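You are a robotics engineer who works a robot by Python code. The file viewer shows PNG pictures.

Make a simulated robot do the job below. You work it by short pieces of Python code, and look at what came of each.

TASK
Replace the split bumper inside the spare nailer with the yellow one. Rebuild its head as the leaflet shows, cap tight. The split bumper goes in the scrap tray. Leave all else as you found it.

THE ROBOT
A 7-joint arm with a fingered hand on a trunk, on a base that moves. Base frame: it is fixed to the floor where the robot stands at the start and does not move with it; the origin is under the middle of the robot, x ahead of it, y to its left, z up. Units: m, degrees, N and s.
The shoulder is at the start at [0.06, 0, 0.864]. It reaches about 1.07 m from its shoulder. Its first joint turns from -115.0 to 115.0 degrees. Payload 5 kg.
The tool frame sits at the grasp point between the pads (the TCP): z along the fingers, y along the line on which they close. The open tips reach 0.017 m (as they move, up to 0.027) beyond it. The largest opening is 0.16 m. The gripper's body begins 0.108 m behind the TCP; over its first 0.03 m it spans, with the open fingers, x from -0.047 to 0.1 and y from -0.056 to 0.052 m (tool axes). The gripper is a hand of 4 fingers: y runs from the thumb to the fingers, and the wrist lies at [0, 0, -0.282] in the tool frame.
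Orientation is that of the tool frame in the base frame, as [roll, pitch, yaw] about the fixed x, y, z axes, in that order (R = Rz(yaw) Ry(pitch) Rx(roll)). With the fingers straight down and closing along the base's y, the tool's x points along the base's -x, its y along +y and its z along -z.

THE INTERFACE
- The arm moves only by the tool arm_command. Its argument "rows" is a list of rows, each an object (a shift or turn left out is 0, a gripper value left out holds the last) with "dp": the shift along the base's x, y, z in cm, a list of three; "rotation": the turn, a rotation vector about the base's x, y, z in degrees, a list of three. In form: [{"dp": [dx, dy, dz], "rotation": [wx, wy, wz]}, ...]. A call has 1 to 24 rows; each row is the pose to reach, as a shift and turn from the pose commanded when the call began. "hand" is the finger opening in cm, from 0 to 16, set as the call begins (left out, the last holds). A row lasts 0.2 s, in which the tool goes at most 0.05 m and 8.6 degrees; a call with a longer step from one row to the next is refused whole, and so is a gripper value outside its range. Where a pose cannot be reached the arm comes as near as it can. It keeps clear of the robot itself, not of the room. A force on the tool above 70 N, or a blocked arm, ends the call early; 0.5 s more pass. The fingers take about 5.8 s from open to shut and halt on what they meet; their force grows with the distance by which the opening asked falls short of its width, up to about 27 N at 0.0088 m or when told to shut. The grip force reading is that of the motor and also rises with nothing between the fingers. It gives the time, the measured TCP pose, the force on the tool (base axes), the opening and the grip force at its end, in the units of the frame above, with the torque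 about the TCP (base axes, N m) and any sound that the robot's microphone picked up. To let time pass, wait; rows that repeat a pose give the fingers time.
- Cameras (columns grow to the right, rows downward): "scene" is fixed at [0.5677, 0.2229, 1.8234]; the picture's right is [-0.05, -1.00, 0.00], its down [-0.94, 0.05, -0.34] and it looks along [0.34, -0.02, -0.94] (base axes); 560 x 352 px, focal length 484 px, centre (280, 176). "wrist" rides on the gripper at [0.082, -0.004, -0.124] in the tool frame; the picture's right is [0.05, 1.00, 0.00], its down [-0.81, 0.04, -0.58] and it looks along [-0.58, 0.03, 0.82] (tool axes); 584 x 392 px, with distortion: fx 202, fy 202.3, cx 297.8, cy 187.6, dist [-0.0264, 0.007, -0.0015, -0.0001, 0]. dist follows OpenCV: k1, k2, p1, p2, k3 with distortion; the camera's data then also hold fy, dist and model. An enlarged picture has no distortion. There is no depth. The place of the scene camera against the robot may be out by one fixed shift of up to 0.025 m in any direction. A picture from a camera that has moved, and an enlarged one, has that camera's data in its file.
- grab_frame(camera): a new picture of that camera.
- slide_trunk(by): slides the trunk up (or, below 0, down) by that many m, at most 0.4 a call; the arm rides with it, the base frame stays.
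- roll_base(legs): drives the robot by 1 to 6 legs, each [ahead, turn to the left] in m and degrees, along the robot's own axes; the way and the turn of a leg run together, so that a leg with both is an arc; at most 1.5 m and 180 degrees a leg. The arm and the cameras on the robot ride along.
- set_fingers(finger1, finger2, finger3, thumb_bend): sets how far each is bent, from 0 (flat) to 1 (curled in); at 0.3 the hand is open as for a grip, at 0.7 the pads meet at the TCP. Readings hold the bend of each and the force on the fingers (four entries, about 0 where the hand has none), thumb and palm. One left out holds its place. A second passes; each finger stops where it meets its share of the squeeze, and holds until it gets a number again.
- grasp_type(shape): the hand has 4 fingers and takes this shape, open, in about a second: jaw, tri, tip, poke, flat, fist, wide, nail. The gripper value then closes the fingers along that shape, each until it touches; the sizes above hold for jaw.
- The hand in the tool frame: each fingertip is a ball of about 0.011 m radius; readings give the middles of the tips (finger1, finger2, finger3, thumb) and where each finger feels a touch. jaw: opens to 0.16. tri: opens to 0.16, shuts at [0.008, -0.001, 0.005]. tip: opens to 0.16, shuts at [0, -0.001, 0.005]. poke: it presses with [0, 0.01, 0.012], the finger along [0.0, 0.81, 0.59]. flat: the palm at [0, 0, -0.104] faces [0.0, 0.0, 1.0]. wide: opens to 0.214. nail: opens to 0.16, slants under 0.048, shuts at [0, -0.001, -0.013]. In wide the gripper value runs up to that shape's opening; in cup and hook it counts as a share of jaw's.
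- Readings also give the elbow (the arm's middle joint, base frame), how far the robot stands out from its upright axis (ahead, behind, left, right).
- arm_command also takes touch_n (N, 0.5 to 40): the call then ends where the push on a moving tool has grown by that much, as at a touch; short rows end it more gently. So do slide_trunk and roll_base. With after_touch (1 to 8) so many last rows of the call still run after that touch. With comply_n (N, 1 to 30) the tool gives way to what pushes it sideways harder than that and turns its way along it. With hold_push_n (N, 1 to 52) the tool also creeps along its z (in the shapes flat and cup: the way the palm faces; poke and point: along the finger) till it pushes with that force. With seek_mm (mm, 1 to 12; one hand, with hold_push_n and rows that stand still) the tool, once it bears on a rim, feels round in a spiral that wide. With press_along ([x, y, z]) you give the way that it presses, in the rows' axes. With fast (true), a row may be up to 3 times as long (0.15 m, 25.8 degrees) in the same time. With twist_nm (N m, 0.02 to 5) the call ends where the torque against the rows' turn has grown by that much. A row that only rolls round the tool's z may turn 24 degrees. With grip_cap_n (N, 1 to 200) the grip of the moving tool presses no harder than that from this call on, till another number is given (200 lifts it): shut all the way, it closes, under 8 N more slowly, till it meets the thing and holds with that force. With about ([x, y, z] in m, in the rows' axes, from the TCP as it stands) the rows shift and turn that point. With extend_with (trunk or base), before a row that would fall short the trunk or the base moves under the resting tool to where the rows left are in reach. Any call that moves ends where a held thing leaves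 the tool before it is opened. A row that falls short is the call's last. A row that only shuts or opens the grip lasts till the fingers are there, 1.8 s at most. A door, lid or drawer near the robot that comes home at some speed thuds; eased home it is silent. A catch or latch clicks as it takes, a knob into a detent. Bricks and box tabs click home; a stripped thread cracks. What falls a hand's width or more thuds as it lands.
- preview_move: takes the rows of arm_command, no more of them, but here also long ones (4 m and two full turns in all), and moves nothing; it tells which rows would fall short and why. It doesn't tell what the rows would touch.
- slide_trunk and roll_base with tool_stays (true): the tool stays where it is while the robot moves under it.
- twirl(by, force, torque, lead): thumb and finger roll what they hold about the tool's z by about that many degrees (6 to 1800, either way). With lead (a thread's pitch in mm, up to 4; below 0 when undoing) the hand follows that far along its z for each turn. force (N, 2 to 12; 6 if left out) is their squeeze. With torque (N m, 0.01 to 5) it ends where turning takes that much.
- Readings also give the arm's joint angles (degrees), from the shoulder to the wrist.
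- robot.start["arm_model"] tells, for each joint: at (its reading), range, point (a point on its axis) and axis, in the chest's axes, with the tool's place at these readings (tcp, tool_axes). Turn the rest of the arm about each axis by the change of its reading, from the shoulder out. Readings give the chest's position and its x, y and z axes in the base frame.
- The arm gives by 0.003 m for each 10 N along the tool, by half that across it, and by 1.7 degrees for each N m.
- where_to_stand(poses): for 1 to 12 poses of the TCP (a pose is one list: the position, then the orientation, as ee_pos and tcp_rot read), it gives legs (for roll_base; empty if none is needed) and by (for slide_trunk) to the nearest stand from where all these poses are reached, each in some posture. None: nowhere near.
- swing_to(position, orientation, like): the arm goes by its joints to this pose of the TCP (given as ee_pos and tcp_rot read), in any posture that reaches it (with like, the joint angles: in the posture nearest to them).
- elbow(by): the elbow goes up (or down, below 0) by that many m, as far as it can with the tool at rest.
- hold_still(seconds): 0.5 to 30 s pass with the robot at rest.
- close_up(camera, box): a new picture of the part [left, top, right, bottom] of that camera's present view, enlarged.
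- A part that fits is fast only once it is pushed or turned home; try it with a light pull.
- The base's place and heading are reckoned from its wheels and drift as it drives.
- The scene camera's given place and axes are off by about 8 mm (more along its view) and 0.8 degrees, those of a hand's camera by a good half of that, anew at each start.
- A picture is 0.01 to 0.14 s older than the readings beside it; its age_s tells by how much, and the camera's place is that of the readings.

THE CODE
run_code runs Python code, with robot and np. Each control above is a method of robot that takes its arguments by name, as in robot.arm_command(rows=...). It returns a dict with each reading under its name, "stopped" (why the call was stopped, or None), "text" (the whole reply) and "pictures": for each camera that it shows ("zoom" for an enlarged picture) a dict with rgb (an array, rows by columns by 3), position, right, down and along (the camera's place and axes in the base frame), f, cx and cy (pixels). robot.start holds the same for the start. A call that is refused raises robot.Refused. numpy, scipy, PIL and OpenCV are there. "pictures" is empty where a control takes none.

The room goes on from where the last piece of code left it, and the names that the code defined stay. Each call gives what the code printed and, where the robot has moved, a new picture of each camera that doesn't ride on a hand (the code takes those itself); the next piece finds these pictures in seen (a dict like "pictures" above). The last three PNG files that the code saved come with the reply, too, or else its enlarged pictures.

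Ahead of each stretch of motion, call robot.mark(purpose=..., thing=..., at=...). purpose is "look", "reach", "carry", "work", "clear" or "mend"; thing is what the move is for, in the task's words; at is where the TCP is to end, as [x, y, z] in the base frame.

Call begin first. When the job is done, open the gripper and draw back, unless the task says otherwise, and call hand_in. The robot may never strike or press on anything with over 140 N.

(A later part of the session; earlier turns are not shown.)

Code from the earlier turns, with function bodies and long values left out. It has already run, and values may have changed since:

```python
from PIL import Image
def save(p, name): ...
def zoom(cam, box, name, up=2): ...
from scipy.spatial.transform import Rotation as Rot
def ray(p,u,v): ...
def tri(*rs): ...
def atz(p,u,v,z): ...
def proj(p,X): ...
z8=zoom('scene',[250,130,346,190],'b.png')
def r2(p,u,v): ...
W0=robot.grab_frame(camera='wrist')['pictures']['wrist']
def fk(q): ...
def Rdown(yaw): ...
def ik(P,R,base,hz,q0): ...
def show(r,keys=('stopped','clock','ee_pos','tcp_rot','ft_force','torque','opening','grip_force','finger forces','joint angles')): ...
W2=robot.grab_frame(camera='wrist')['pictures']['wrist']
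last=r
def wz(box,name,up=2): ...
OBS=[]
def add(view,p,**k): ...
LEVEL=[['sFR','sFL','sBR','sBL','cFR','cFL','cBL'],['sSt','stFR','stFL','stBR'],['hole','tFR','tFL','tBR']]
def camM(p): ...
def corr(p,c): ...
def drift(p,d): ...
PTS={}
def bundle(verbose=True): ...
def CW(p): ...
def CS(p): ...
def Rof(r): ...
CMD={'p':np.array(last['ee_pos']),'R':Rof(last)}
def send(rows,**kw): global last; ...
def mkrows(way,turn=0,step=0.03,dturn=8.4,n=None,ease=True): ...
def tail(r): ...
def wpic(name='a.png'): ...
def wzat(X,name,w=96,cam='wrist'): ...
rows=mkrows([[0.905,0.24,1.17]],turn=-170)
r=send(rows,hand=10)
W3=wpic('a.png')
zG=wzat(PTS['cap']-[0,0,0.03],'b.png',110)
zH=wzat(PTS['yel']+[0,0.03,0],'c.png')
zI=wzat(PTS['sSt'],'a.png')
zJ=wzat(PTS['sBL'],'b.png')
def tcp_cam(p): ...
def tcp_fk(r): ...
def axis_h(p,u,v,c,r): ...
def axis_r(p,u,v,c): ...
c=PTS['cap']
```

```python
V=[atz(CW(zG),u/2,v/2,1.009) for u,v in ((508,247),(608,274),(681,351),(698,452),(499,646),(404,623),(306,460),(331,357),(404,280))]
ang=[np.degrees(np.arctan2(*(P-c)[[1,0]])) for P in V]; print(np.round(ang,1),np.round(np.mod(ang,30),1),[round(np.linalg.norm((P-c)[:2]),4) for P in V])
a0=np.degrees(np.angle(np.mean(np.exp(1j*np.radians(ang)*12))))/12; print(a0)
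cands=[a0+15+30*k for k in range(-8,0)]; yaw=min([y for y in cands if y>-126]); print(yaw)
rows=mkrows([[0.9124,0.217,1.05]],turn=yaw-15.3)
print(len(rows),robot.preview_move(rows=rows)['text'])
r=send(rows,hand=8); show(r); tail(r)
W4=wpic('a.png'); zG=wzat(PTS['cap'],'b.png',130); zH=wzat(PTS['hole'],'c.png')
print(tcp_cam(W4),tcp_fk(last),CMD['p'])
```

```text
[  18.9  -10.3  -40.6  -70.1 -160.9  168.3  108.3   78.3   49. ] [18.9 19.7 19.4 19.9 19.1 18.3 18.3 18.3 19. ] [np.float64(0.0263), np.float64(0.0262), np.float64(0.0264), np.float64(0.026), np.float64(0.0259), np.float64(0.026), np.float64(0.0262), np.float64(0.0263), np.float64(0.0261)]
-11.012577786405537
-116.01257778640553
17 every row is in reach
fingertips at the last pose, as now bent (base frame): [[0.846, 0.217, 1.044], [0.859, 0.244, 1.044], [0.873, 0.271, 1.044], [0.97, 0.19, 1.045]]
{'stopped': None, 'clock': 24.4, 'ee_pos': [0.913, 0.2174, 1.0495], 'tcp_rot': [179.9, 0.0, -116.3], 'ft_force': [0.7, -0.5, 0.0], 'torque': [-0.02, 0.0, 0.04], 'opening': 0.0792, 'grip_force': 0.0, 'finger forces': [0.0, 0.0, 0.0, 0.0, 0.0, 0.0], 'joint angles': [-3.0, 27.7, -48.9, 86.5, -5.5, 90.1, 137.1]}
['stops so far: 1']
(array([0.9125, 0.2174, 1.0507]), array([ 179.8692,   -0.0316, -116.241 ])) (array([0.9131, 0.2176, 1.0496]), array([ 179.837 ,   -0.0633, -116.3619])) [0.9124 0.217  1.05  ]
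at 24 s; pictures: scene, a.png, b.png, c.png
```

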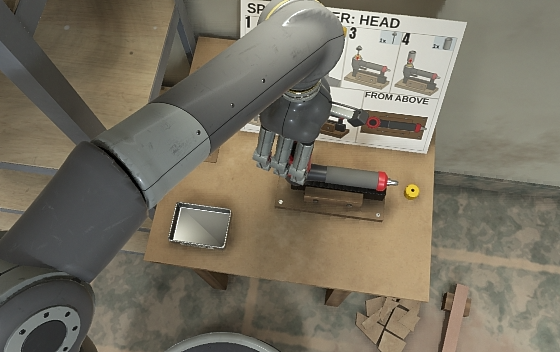

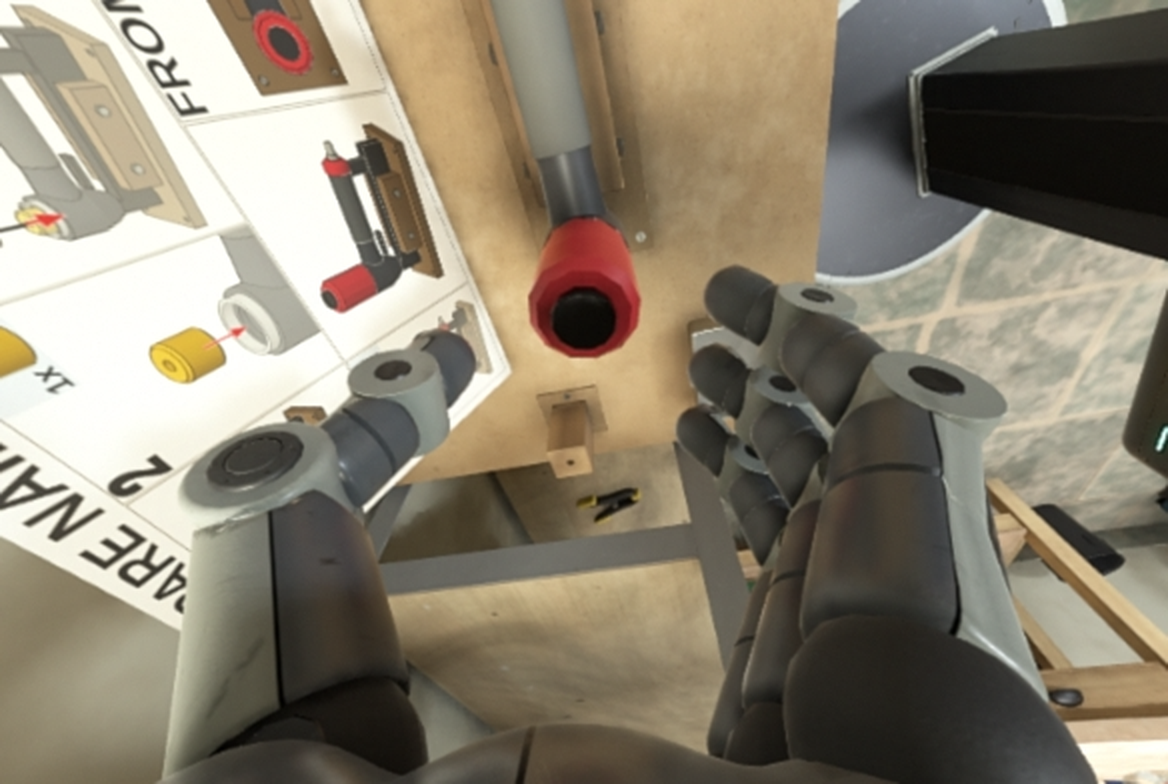

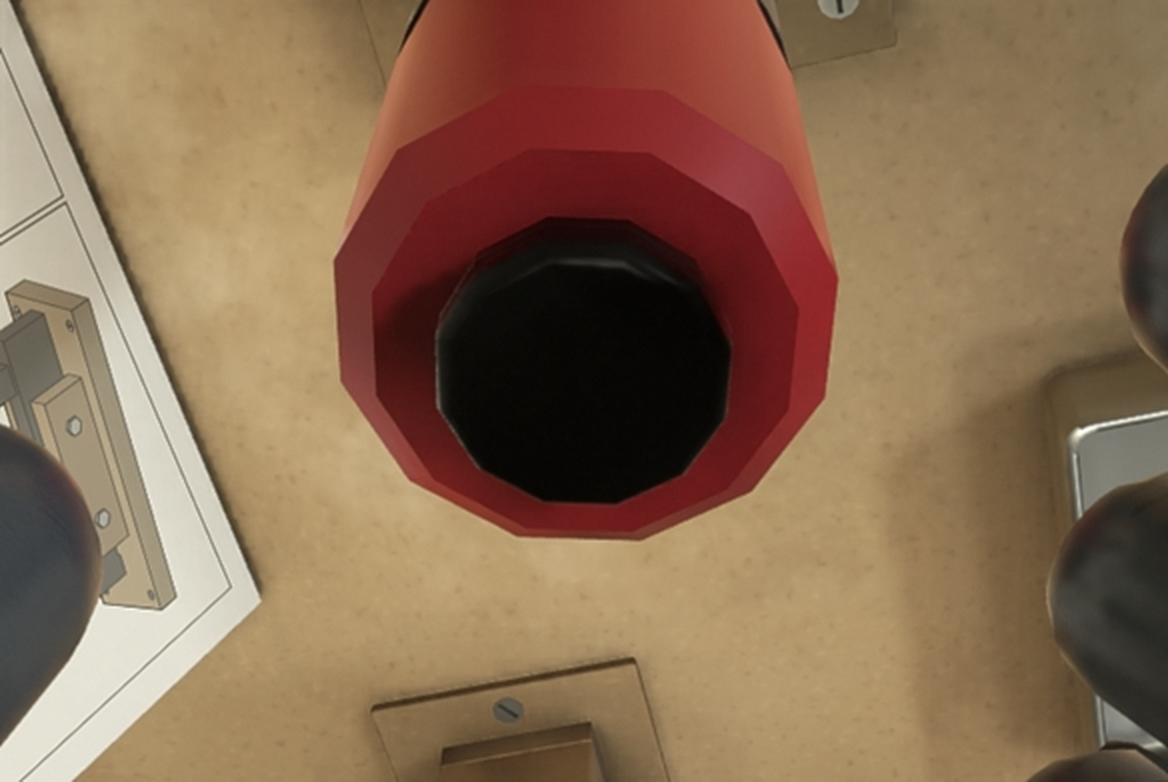

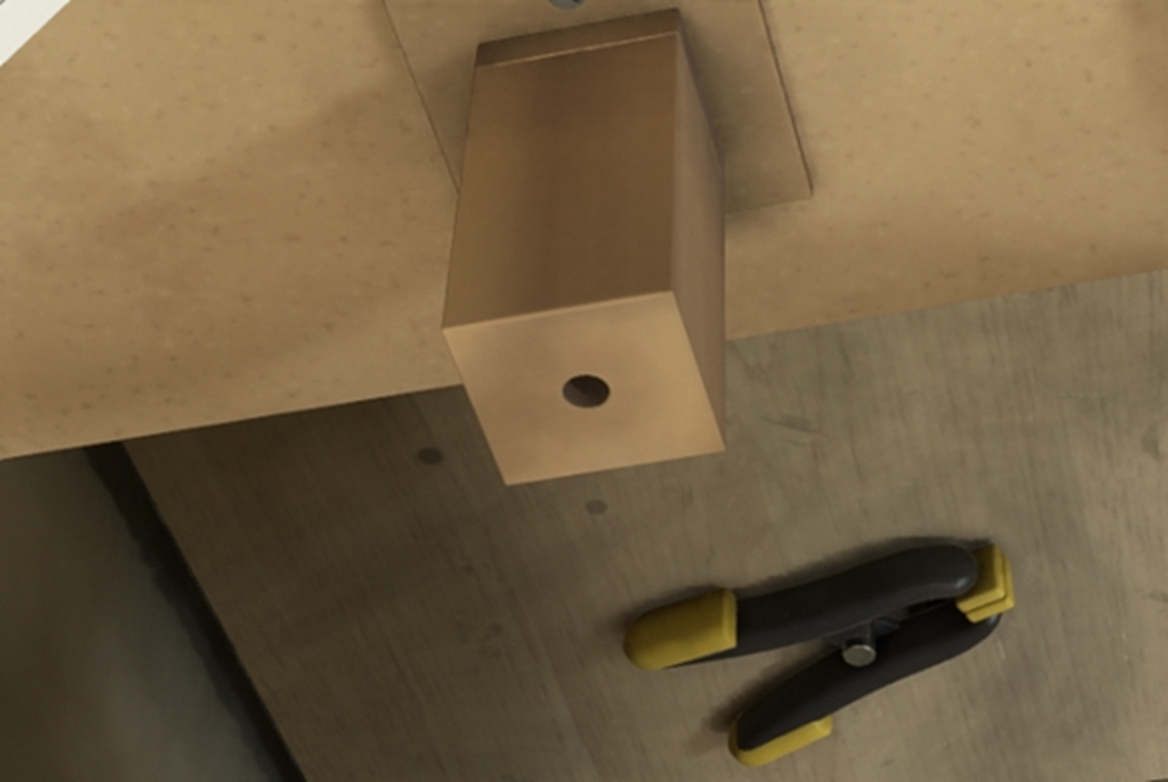

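```python
zG3=[o[1] for o in OBS if o[0]=='W3' and o[2]=='cap'][0]
add('W3',zG3,v19=(508,247),v349=(608,274),v319=(681,351),v289=(698,452),v199=(499,646),v169=(404,623),v109=(306,460),v79=(331,357),v49=(404,280))
add('W4',zG,v169=(838,277),v109=(753,492),v79=(640,541),v49=(518,538),v19=(409,481),v349=(341,383),v319=(334,260),v289=(396,150),v199=(783,164),sSt=(508,710),stFR=(636,662),stBR=(372,711))
add('W4',zH,hole=(586,391),tFR=(672,291),tFL=(724,451),tBR=(444,329),stFL=(811,195))
add('S',z8,v199=(619,414),v169=(530,423),v109=(392,326),v79=(383,248),v49=(417,172),v19=(488,121),v349=(575,111),v319=(657,142),v289=(711,206))
LEVEL.append(['v19','v349','v319','v289','v199','v169','v109','v79','v49'])
bundle()
def circ(P):
    P=np.array(P); A=np.c_[2*P[:,:2],np.ones(len(P))]; s=np.linalg.lstsq(A,(P[:,:2]**2).sum(1),rcond=None)[0]; return s[:2],np.sqrt(s[2]+s[:2]@s[:2])
print(circ([PTS[n] for n in LEVEL[-1]]))
```

```text
yel [ 0.888  -0.0284  0.832 ] [0.0011 0.0007 0.0041]
sFR [0.8393 0.0499 0.8262] [0.0008 0.0006 0.0041]
cFR [0.8278 0.0403 0.8255] [0.0009 0.0006 0.0041]
sFL [0.8784 0.2517 0.8261] [0.0003 0.0003 0.0041]
cFL [0.8705 0.2649 0.8259] [0.0003 0.0004 0.0041]
cap [0.9121 0.2168 1.0187] [0.0003 0.0003 0.004 ]
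cBL [0.9682 0.2461 0.8257] [0.0004 0.0004 0.0041]
hole [1.0227 0.4188 0.8872] [0.0008 0.0007 0.004 ]
sSt [1.0178 0.3917 0.811 ] [0.0007 0.0007 0.0041]
stFR [0.982  0.3911 0.8108] [0.0006 0.0006 0.0041]
stFL [0.9953 0.459  0.8108] [0.0009 0.0008 0.0041]
stBR [1.0498 0.3782 0.8108] [0.0007 0.0008 0.0041]
tFR [0.9995 0.4032 0.8873] [0.0007 0.0006 0.004 ]
tFL [1.0067 0.4415 0.8875] [0.0008 0.0007 0.004 ]
tBR [1.038  0.3958 0.8872] [0.0007 0.0007 0.004 ]
tabFR [ 0.6607 -0.0336  0.8089] [0.0013 0.0013 0.0042]
sBR [0.9174 0.0346 0.8261] [0.0009 0.0006 0.0041]
sBL [0.9566 0.2364 0.826 ] [0.0004 0.0004 0.0041]
v19 [0.9368 0.2251 1.0073] [0.0003 0.0003 0.004 ]
v349 [0.9377 0.2117 1.0073] [0.0003 0.0003 0.004 ]
v319 [0.9317 0.1993 1.0073] [0.0003 0.0003 0.004 ]
v289 [0.9206 0.1918 1.0072] [0.0003 0.0003 0.004 ]
v199 [0.8869 0.2081 1.0072] [0.0003 0.0003 0.004 ]
v169 [0.8861 0.2216 1.007 ] [0.0003 0.0003 0.004 ]
v109 [0.9033 0.2416 1.007 ] [0.0002 0.0003 0.004 ]
v79 [0.9169 0.2424 1.0069] [0.0003 0.0003 0.004 ]
v49 [0.929  0.2365 1.0073] [0.0003 0.0003 0.004 ]
{'mount': array([ 0.0051, -0.0006, -0.0021,  0.0029,  0.0009,  0.0071]), 'S': array([-0.0144, -0.0004,  0.0202,  0.0092, -0.0246, -0.0039]), 'drift': array([-0.007 ,  0.0104, -0.0038])} sd [0.0005 0.0023 0.0032 0.001  0.0023 0.0031]
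rms 0.38720691602459845 [('S', 'v79', array([ 0.1, -1.3]))]
(array([0.9119, 0.2166]), np.float64(0.026332945245379418))
at 24 s; pictures: none, as the robot has not moved
```

```python
AX=np.array([0.9120,0.2167])
r=send(mkrows([[AX[0],AX[1],0.992]],step=0.02)); show(r)
r=send([{'dp':[0,0,0]}]*2,hand=0); show(r); tail(r); print(r['fingertips'],r['bend'])
W5=wpic('a.png'); print(r['text'])
```

```text
{'stopped': None, 'clock': 25.7, 'ee_pos': [0.9129, 0.2171, 0.9906], 'tcp_rot': [179.8, 0.0, -116.1], 'ft_force': [-0.7, -0.4, -0.1], 'torque': [-0.01, 0.02, -0.03], 'opening': 0.0792, 'grip_force': 0.0, 'finger forces': [0.0, 0.0, 0.0, 0.1, 0.0, 0.0], 'joint angles': [-2.7, 30.6, -47.9, 91.8, 0.6, 81.2, 138.1]}
{'stopped': None, 'clock': 29.4, 'ee_pos': [0.9128, 0.2166, 0.9903], 'tcp_rot': [179.6, -0.1, -116.3], 'ft_force': [-0.8, -1.6, 0.3], 'torque': [0.04, 0.08, -0.04], 'opening': 0.0334, 'grip_force': 26.7, 'finger forces': [10.5, 7.5, 6.8, 0.0, 25.5, 0.0], 'joint angles': [-2.7, 30.7, -47.9, 91.7, 0.6, 81.4, 138.1]}
['stops so far: 1']
[[0.0306, 0.0138, 0.0066], [0.0005, 0.0333, 0.0058], [-0.0301, 0.0156, 0.005], [0.0007, -0.0355, 0.0046]] [0.68, 0.59, 0.68, 0.59]
clock: 29.4
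ee_pos: [0.9128, 0.2166, 0.9903]
tcp_rot: [179.6, -0.1, -116.3]
ft_force: [-0.8, -1.6, 0.3]
mean force: [-0.16, -0.21, 0.37]
torque: [0.04, 0.08, -0.04]
opening: 0.0334
grip_force: 26.7
shape: jaw
bend: [0.68, 0.59, 0.68, 0.59]
finger forces: [10.5, 7.5, 6.8, 0.0, 25.5, 0.0]
fingertips: [[0.0306, 0.0138, 0.0066], [0.0005, 0.0333, 0.0058], [-0.0301, 0.0156, 0.005], [0.0007, -0.0355, 0.0046]]
touch: [[0.0243, 0.0097, 0.0067], [0.0001, 0.0249, 0.006], [-0.0232, 0.0106, 0.0051], [-0.0008, -0.0258, 0.0037]]
joint angles: [-2.7, 30.7, -47.9, 91.7, 0.6, 81.4, 138.1]
elbow: [0.6358, 0.4727, 1.383]
joints allow a turn about the tool's z of: [110.0, -340.0]
trunk travel left (down, up): [-0.673, 0.317]
robot x, y, heading: [0.3516, 0.4635, 5.3]
stands out: [0.616, 0.302, 0.345, 0.399]
chest position: [0.3527, 0.4656, 1.0639]
chest axes: [[0.9957, 0.0927, -0.0001], [-0.0927, 0.9957, 0.0002], [0.0001, -0.0002, 1.0]]
stops so far: 1
at 29 s; pictures: scene, a.png
```

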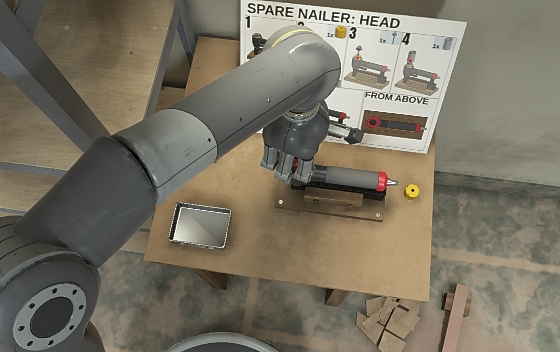

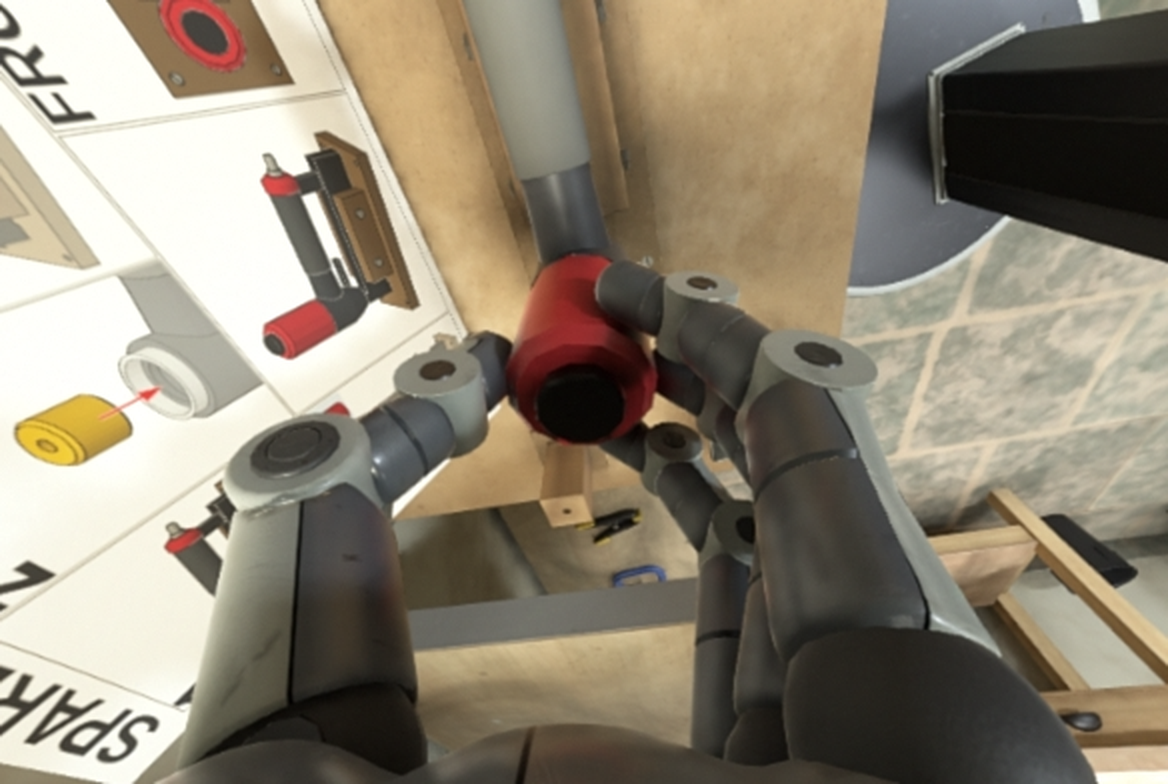

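```python
capgrip0=dict(p=CMD['p'].copy(),meas=last['ee_pos'],yaw=-116.2); zc0=zoom('wrist',[215,115,375,230],'b.png')
robot.mark(purpose='work',thing='cap (unscrew)',at=[AX[0],AX[1],0.995])
angs=[3,8,15,25,40,55,70,82,90]
r=send([{'dp':[0,0,0.3*a/360],'rotation':[0,0,a]} for a in angs],twist_nm=2.5); show(r); tail(r); print(r['fingertips'])
W=wpic('a.png'); zc1=zoom('wrist',[215,115,375,230],'c.png')
```

```text
{'stopped': None, 'clock': 31.6, 'ee_pos': [0.913, 0.2161, 0.9915], 'tcp_rot': [179.7, -0.2, -25.9], 'ft_force': [2.7, -3.5, -1.2], 'torque': [-0.15, 0.11, -0.04], 'opening': 0.0328, 'grip_force': 26.7, 'finger forces': [12.8, 8.4, 8.3, 0.1, 24.6, 0.1], 'joint angles': [11.0, 25.2, -27.8, 92.1, -9.5, 77.5, 57.8]}
['stops so far: 1']
[[0.0306, 0.0138, 0.0066], [0.0005, 0.0333, 0.0058], [-0.0296, 0.0159, 0.006], [0.0007, -0.0355, 0.0046]]
at 32 s; pictures: scene, b.png, a.png, c.png
```

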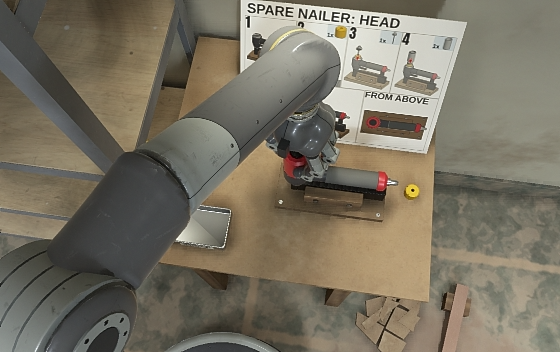

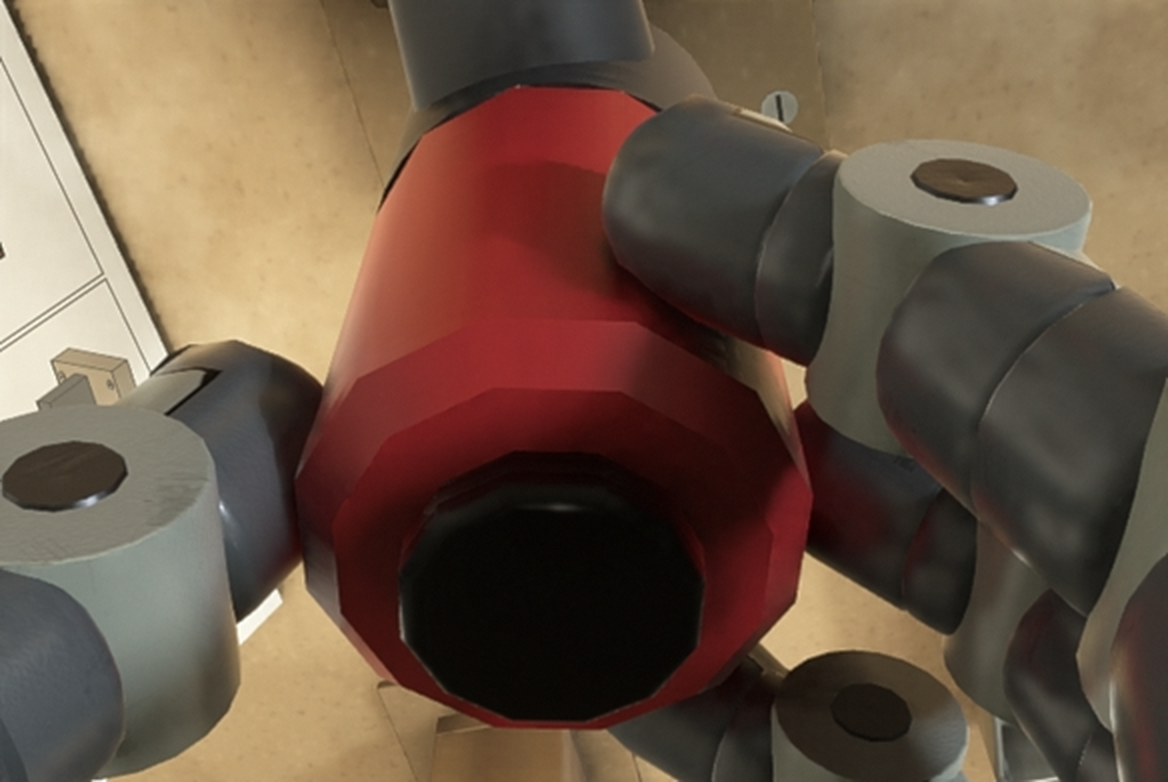

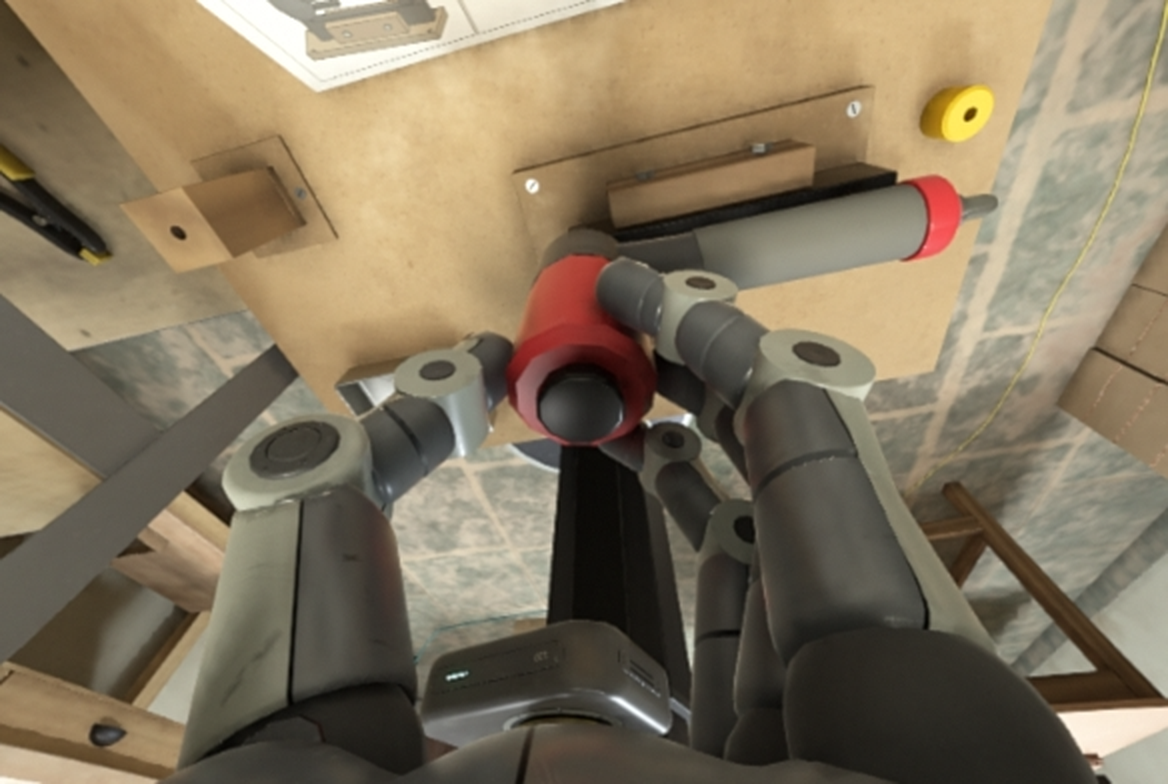

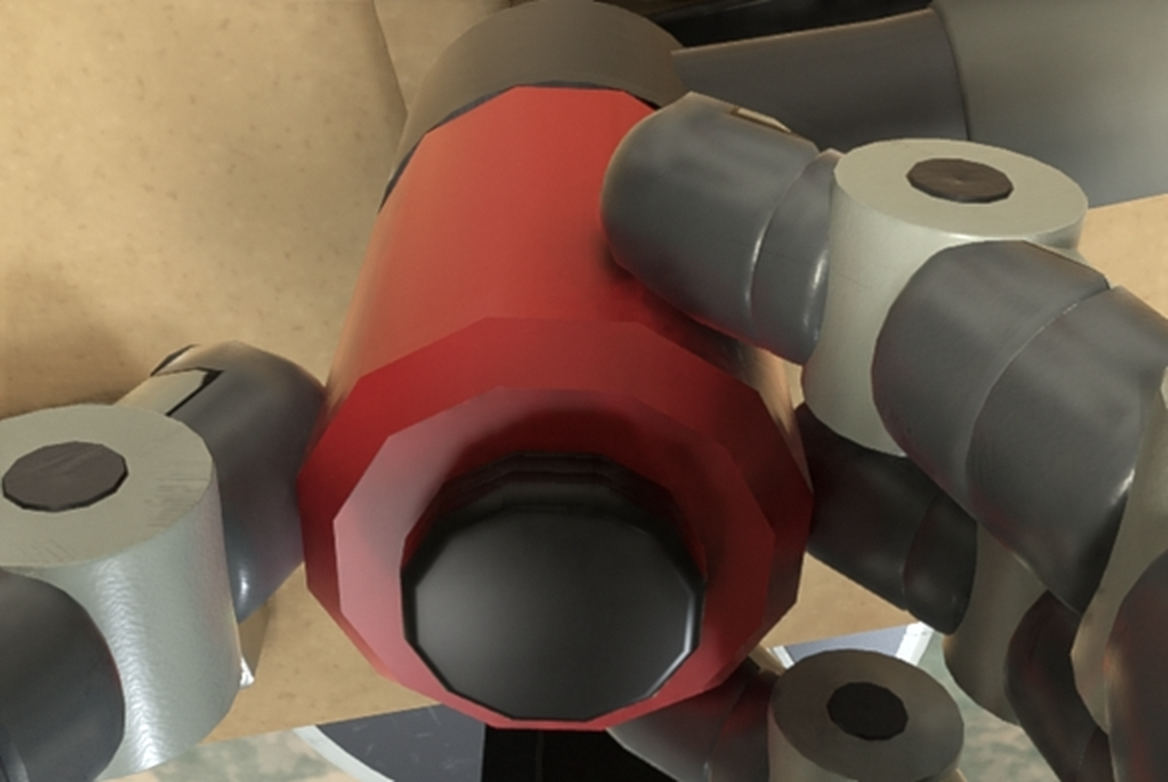

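```python
za=wzat(PTS['hole']-[0,0,0.02],'a.png',120); zb=wzat(PTS['yel']+[0.01,0.03,0],'b.png',110); zc=wzat(PTS['sBL'],'c.png')
print(tcp_cam(za),tcp_fk(last),CMD['p'])
```

```text
(array([0.9129, 0.2173, 0.9916]), array([179.7076,  -0.2668, -25.8335])) (array([0.9129, 0.2168, 0.9914]), array([179.7912,  -0.12  , -25.9911])) [0.912  0.2167 0.9928]
at 32 s; pictures: a.png, b.png, c.png
```

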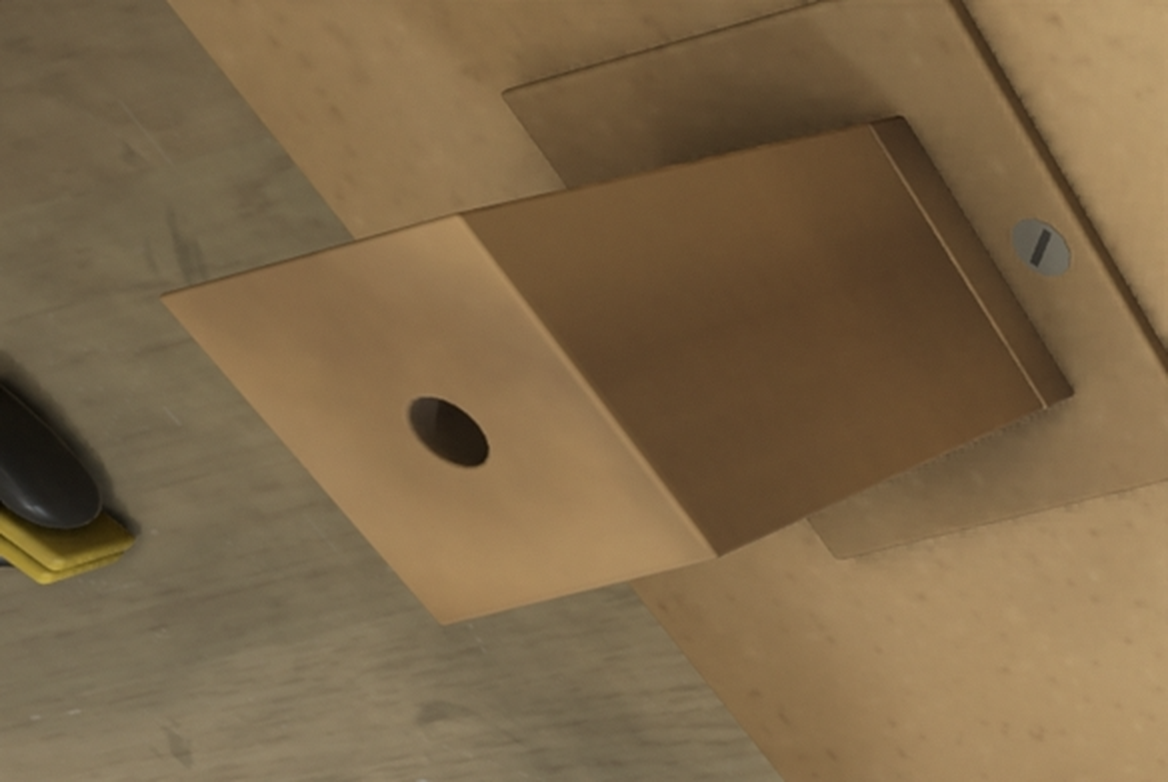

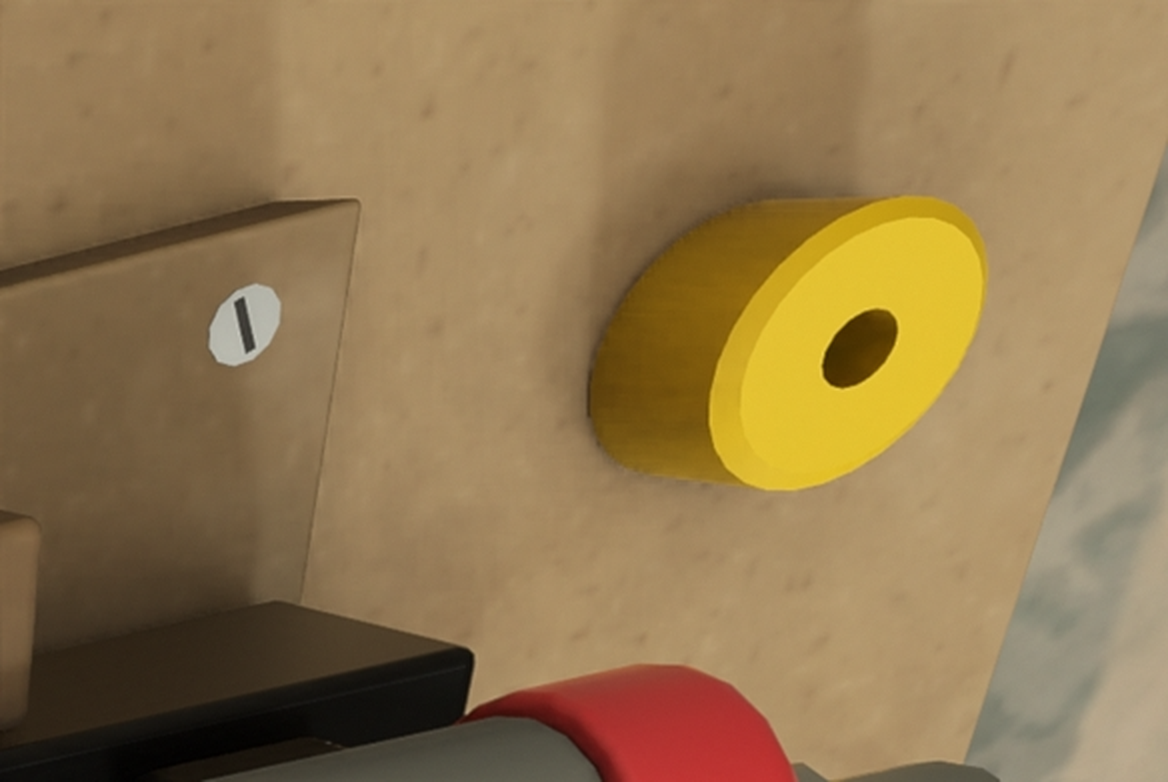

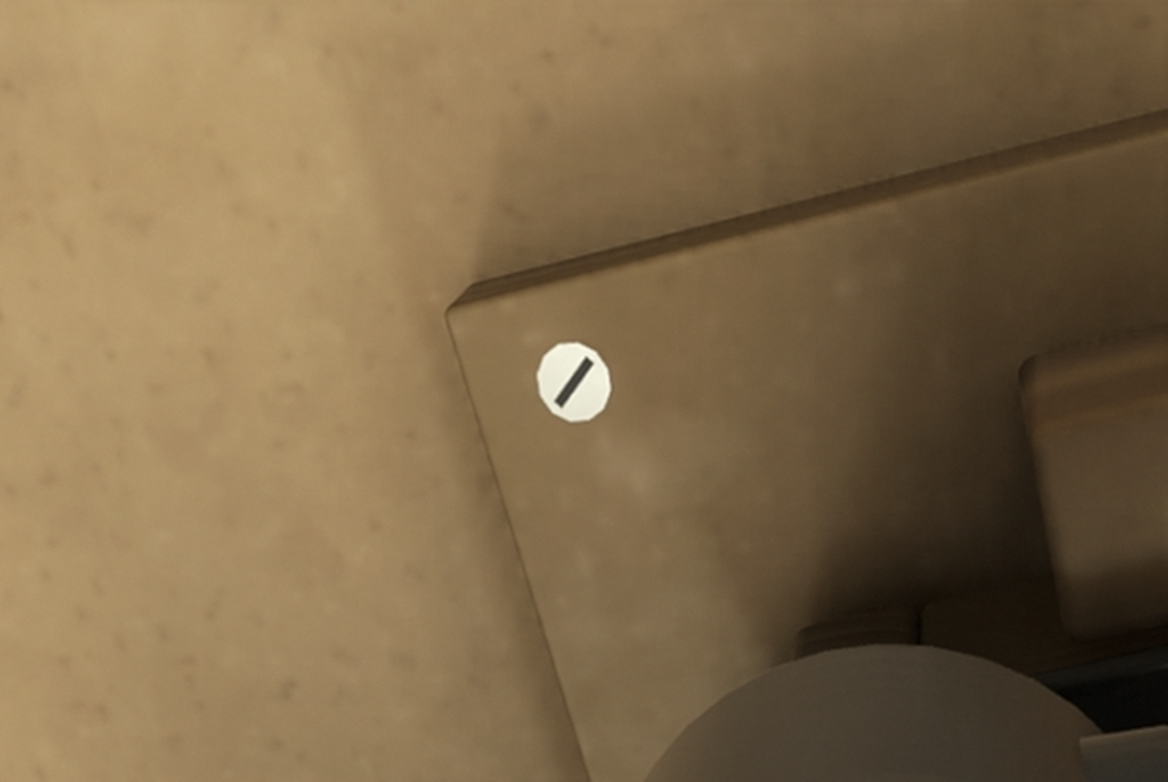

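```python
add('W6',za,hole=(449,432),sSt=(1042,247),tBR=(459,214),tFR=(717,558),tFL=(443,624))
add('W6',zb,yel=(859,348),sBR=(245,325)); add('W6',zc,sBL=(574,382),cBL=(447,313))
bundle(False); print(PTS['hole'],PTS['yel'],PTS['cap'])
def yawof(R): return np.degrees(np.arctan2(R[1,0],R[0,0]))
def screwrows(angs,axis,off,pitch,extra=0):
    y0=yawof(CMD['R']); rows=[]
    for a in angs:
        t=axis-(Rdown(y0+a)@np.r_[off,0])[:2]-CMD['p'][:2]
        rows.append({'dp':[float(t[0]*100),float(t[1]*100),float((pitch*a/360+extra*a/angs[-1])*100)],'rotation':[0,0,float(a)]})
    return rows
angs=[10,28,48,68,88,108,128,148,168,188,208,226,238]
rows=screwrows(angs,np.array([0.9126,0.2162]),[0.0003,-0.0007],0.003,0.0015); rows+= [rows[-1]]*2
print(robot.preview_move(rows=rows)['text'])
r=send(rows,twist_nm=2.0); show(r); tail(r); print(r['fingertips'],r.get('mean force'),[l for l in r['text'].split('\n') if 'allow' in l])
W=wpic('a.png'); zc1=zoom('wrist',[215,115,375,230],'c.png'); print(tcp_cam(W),tcp_fk(last),CMD['p'])
```

```text
{'mount': array([ 0.0049, -0.0005, -0.0021,  0.0035,  0.0024,  0.0055]), 'S': array([-0.0159, -0.0004,  0.0192,  0.0089, -0.0253, -0.0064]), 'drift': array([-0.007 ,  0.0084, -0.0039])} sd [0.0004 0.0023 0.0032 0.0008 0.0022 0.0031]
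rms 0.40036548066390837 [('S', 'v79', array([ 0.1, -1.4]))]
[1.0224 0.4195 0.8864] [ 0.889  -0.0291  0.8305] [0.9124 0.2169 1.0181]
every row is in reach
fingertips at the last pose, as now bent (base frame): [[0.881, 0.214, 0.989], [0.896, 0.246, 0.99], [0.931, 0.246, 0.99], [0.932, 0.188, 0.992]]
{'stopped': None, 'clock': 34.6, 'ee_pos': [0.9147, 0.2171, 0.9932], 'tcp_rot': [179.5, -0.1, -148.3], 'ft_force': [-1.2, -0.3, -3.6], 'torque': [0.13, 0.07, -0.01], 'opening': 0.0325, 'grip_force': 26.5, 'finger forces': [12.2, 8.0, 8.2, 0.0, 25.7, 0.0], 'joint angles': [43.7, 23.9, 14.8, 91.4, -28.3, 77.8, -165.9]}
['stops so far: 1']
[[0.0296, 0.0133, 0.0066], [0.0005, 0.0333, 0.0058], [-0.03, 0.014, 0.0057], [0.0007, -0.0355, 0.0046]] [-1.14, -1.44, -4.47] ["joints allow a turn about the tool's z of: [360.0, -10.0]"]
(array([0.9135, 0.217 , 0.9924]), array([ 179.4861,   -0.0631, -148.1141])) (array([0.913 , 0.2166, 0.9932]), array([ 179.5818,   -0.054 , -148.2604])) [0.9125 0.217  0.9962]
at 35 s; pictures: scene, a.png, c.png
```

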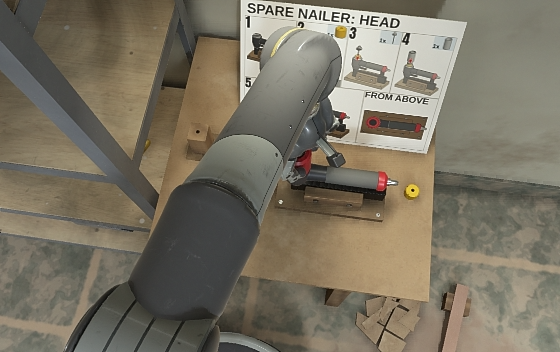

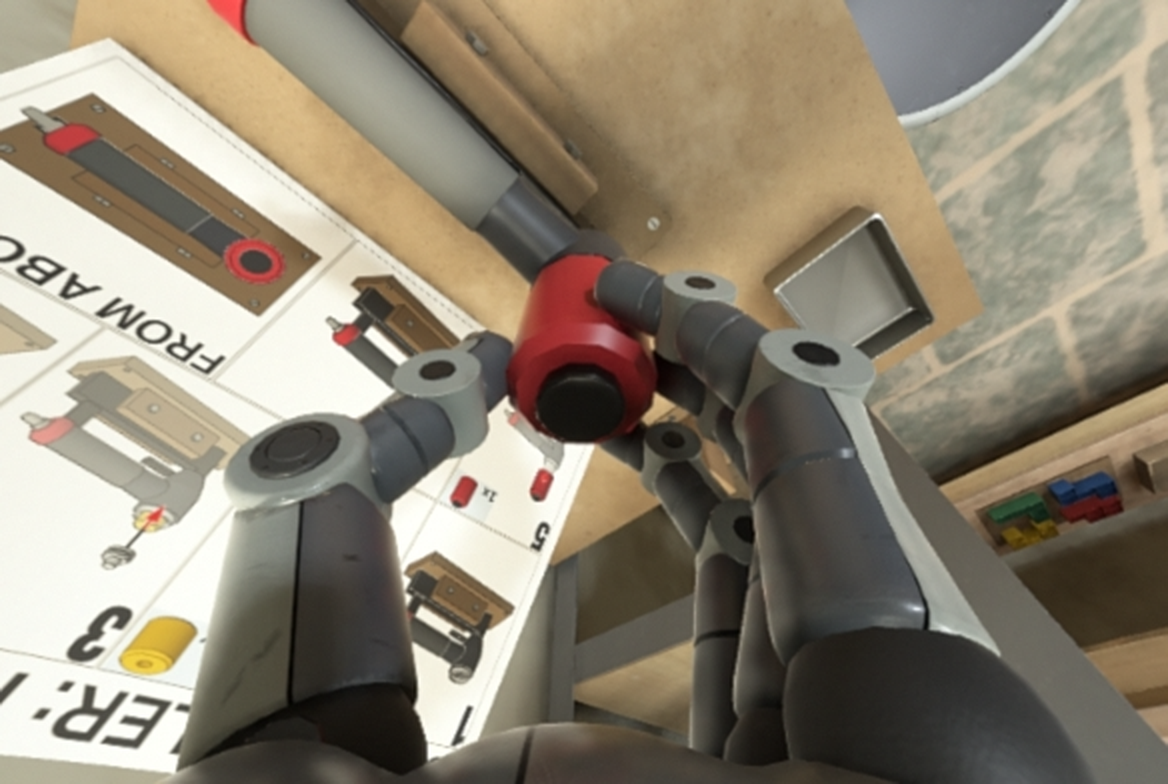

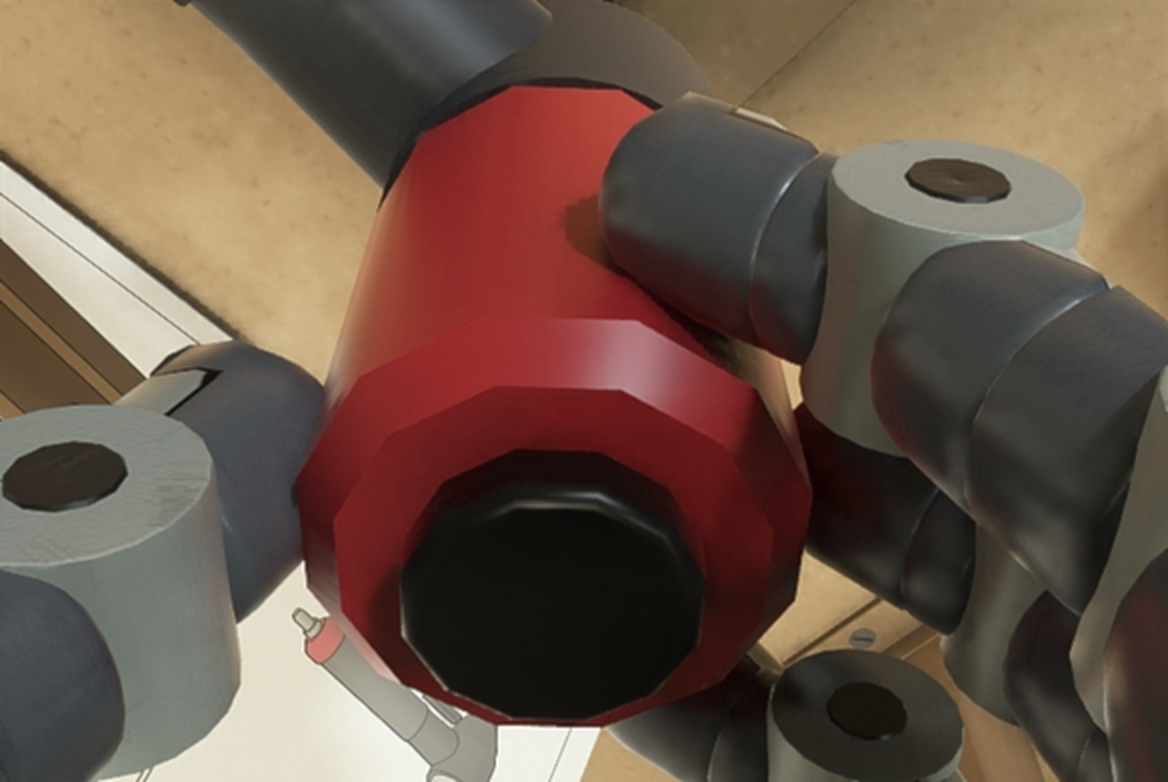

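```python
r=send([{'dp':[0,0,-0.15]}],hand=7.2); show(r)
if r['opening']<0.066: r=send([{'dp':[0,0,0]}]); show(r)
angs=[-12]+list(range(-35,-290,-23))+[-300]
r=send(screwrows(angs,np.array([0.9124,0.2162]),[0.0003,-0.0007],0)); show(r)
r=send([{'dp':[0,0,0]}]*2,hand=0); show(r); print(r['fingertips'],r.get('mean force'))
rows=screwrows([8,24,44,64,80,90],np.array([0.9124,0.2162]),[0.0003,-0.0007],0.003,0.0015); rows+= [rows[-1]]*2
r=send(rows,twist_nm=2.0); show(r); tail(r); print(r['fingertips'],r.get('mean force'),[l for l in r['text'].split('\n') if 'allow' in l])
W=wpic('a.png'); print(tcp_cam(W),tcp_fk(last),CMD['p'])
```

```text
{'stopped': None, 'clock': 35.3, 'ee_pos': [0.9129, 0.2167, 0.9942], 'tcp_rot': [179.9, 0.0, -148.3], 'ft_force': [-1.7, -1.8, -1.3], 'torque': [0.01, 0.02, 0.03], 'opening': 0.0362, 'grip_force': 0.0, 'finger forces': [2.3, 0.1, 0.8, 0.0, 0.4, 0.1], 'joint angles': [43.5, 23.7, 14.8, 91.5, -28.4, 77.6, -165.6]}
{'stopped': None, 'clock': 36.0, 'ee_pos': [0.9135, 0.2178, 0.9941], 'tcp_rot': [179.9, -0.1, -147.8], 'ft_force': [0.8, -1.2, -0.2], 'torque': [0.0, -0.01, 0.03], 'opening': 0.0732, 'grip_force': 0.0, 'finger forces': [0.1, 0.0, 0.0, 0.0, 0.0, 0.0], 'joint angles': [43.6, 23.8, 14.9, 91.4, -28.4, 77.6, -166.0]}
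{'stopped': None, 'clock': 39.3, 'ee_pos': [0.9121, 0.2174, 0.9948], 'tcp_rot': [179.9, -0.1, -88.3], 'ft_force': [-0.3, -0.1, -0.1], 'torque': [0.02, -0.01, 0.0], 'opening': 0.0726, 'grip_force': 0.0, 'finger forces': [0.0, 0.0, 0.0, 0.1, 0.0, 0.0], 'joint angles': [1.7, 28.0, -41.0, 91.6, -3.6, 80.2, 114.1]}
{'stopped': None, 'clock': 42.9, 'ee_pos': [0.9117, 0.2169, 0.9946], 'tcp_rot': [179.7, -0.1, -88.1], 'ft_force': [-0.9, -1.6, -0.5], 'torque': [0.02, 0.07, 0.03], 'opening': 0.0343, 'grip_force': 26.8, 'finger forces': [9.2, 7.5, 7.7, 0.0, 22.8, 0.1], 'joint angles': [1.8, 28.1, -40.9, 91.5, -3.7, 80.3, 113.8]}
[[0.0302, 0.0123, 0.0063], [-0.0002, 0.0313, 0.0056], [-0.0303, 0.0139, 0.0061], [0.0003, -0.0364, 0.0035]] [-0.61, -0.4, 0.08]
{'stopped': None, 'clock': 44.6, 'ee_pos': [0.9128, 0.2153, 0.9962], 'tcp_rot': [179.6, 0.2, 1.9], 'ft_force': [2.4, -3.9, -2.9], 'torque': [-0.11, 0.02, -0.02], 'opening': 0.0341, 'grip_force': 26.8, 'finger forces': [10.0, 8.5, 8.6, 0.1, 22.8, 0.0], 'joint angles': [15.3, 24.3, -22.0, 91.4, -12.8, 78.0, 32.1]}
['stops so far: 1']
[[0.0302, 0.0123, 0.0063], [-0.0002, 0.0313, 0.0056], [-0.0303, 0.0139, 0.0061], [0.0003, -0.0364, 0.0035]] [2.36, -4.15, -2.53] ["joints allow a turn about the tool's z of: [230.0, -220.0]"]
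(array([0.9116, 0.2151, 0.9961]), array([179.6049,   0.2255,   2.012 ])) (array([0.9138, 0.216 , 0.9953]), array([179.607 ,   0.1564,   1.891 ])) [0.9121 0.2155 0.997 ]
at 45 s; pictures: scene, a.png
```

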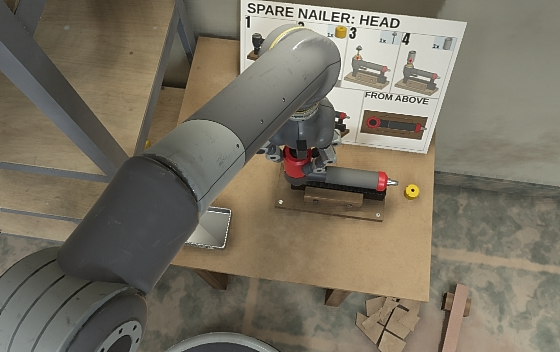

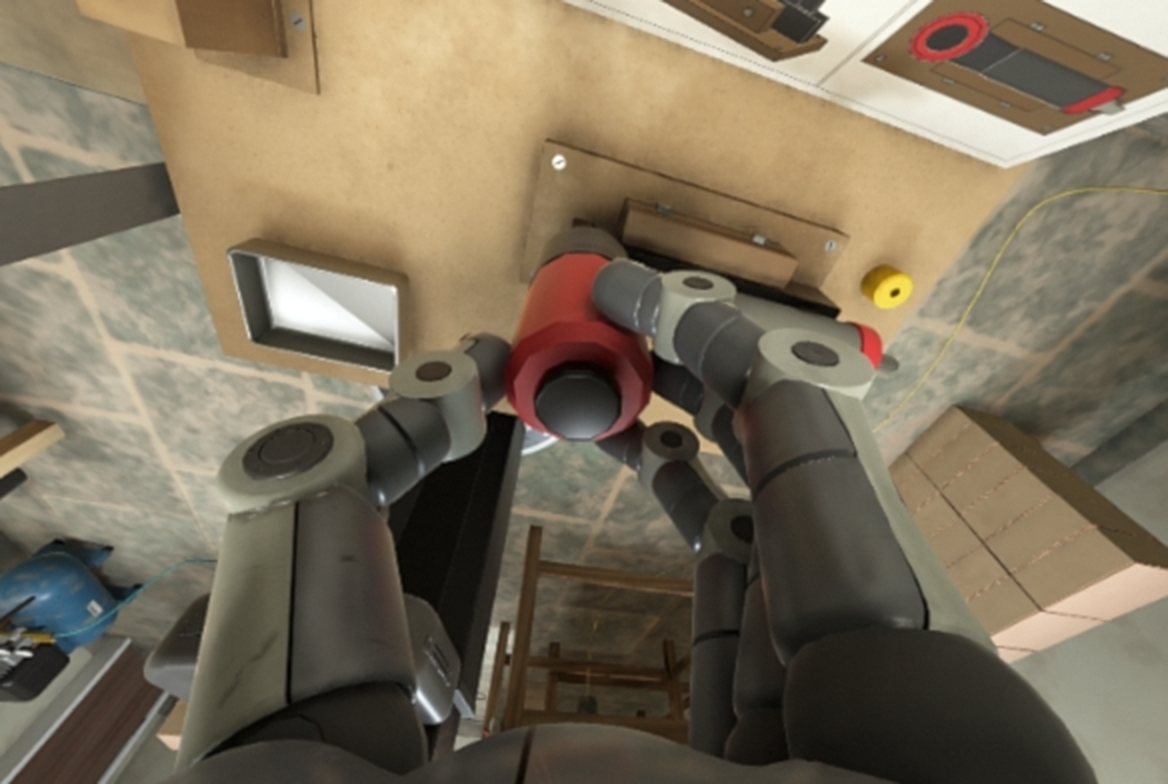

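```python
rows=screwrows([8,24,44,60,70],np.array([0.9132,0.2163]),[0.0003,-0.0018],0.003,0.0008); rows+= [rows[-1]]*2
r=send(rows,twist_nm=2.0); show(r); tail(r); print(r['fingertips'],r.get('mean force'),[l for l in r['text'].split('\n') if 'allow' in l])
W=wpic('a.png'); print(tcp_cam(W),tcp_fk(last),CMD['p']); zs=zoom('scene',[250,130,346,190],'b.png')
```

```text
{'stopped': None, 'clock': 46.1, 'ee_pos': [0.9152, 0.2171, 0.995], 'tcp_rot': [179.9, 0.3, 71.8], 'ft_force': [-0.8, 0.2, -4.3], 'torque': [-0.02, -0.07, -0.01], 'opening': 0.0338, 'grip_force': 26.7, 'finger forces': [9.8, 7.1, 8.2, 0.1, 24.7, 0.1], 'joint angles': [25.2, 23.2, -8.9, 91.4, -18.1, 77.2, -33.3]}
['stops so far: 1']
[[0.0302, 0.0123, 0.0063], [-0.0002, 0.0313, 0.0056], [-0.0303, 0.0139, 0.0061], [0.0001, -0.0377, 0.0027]] [-1.23, 1.58, -3.22] ["joints allow a turn about the tool's z of: [300.0, -150.0]"]
(array([0.9138, 0.2158, 0.9966]), array([179.8078,   0.2547,  71.9959])) (array([0.9152, 0.2175, 0.9955]), array([179.7605,   0.2128,  71.9603])) [0.9148 0.2155 0.9984]
at 46 s; pictures: scene, a.png, b.png
```

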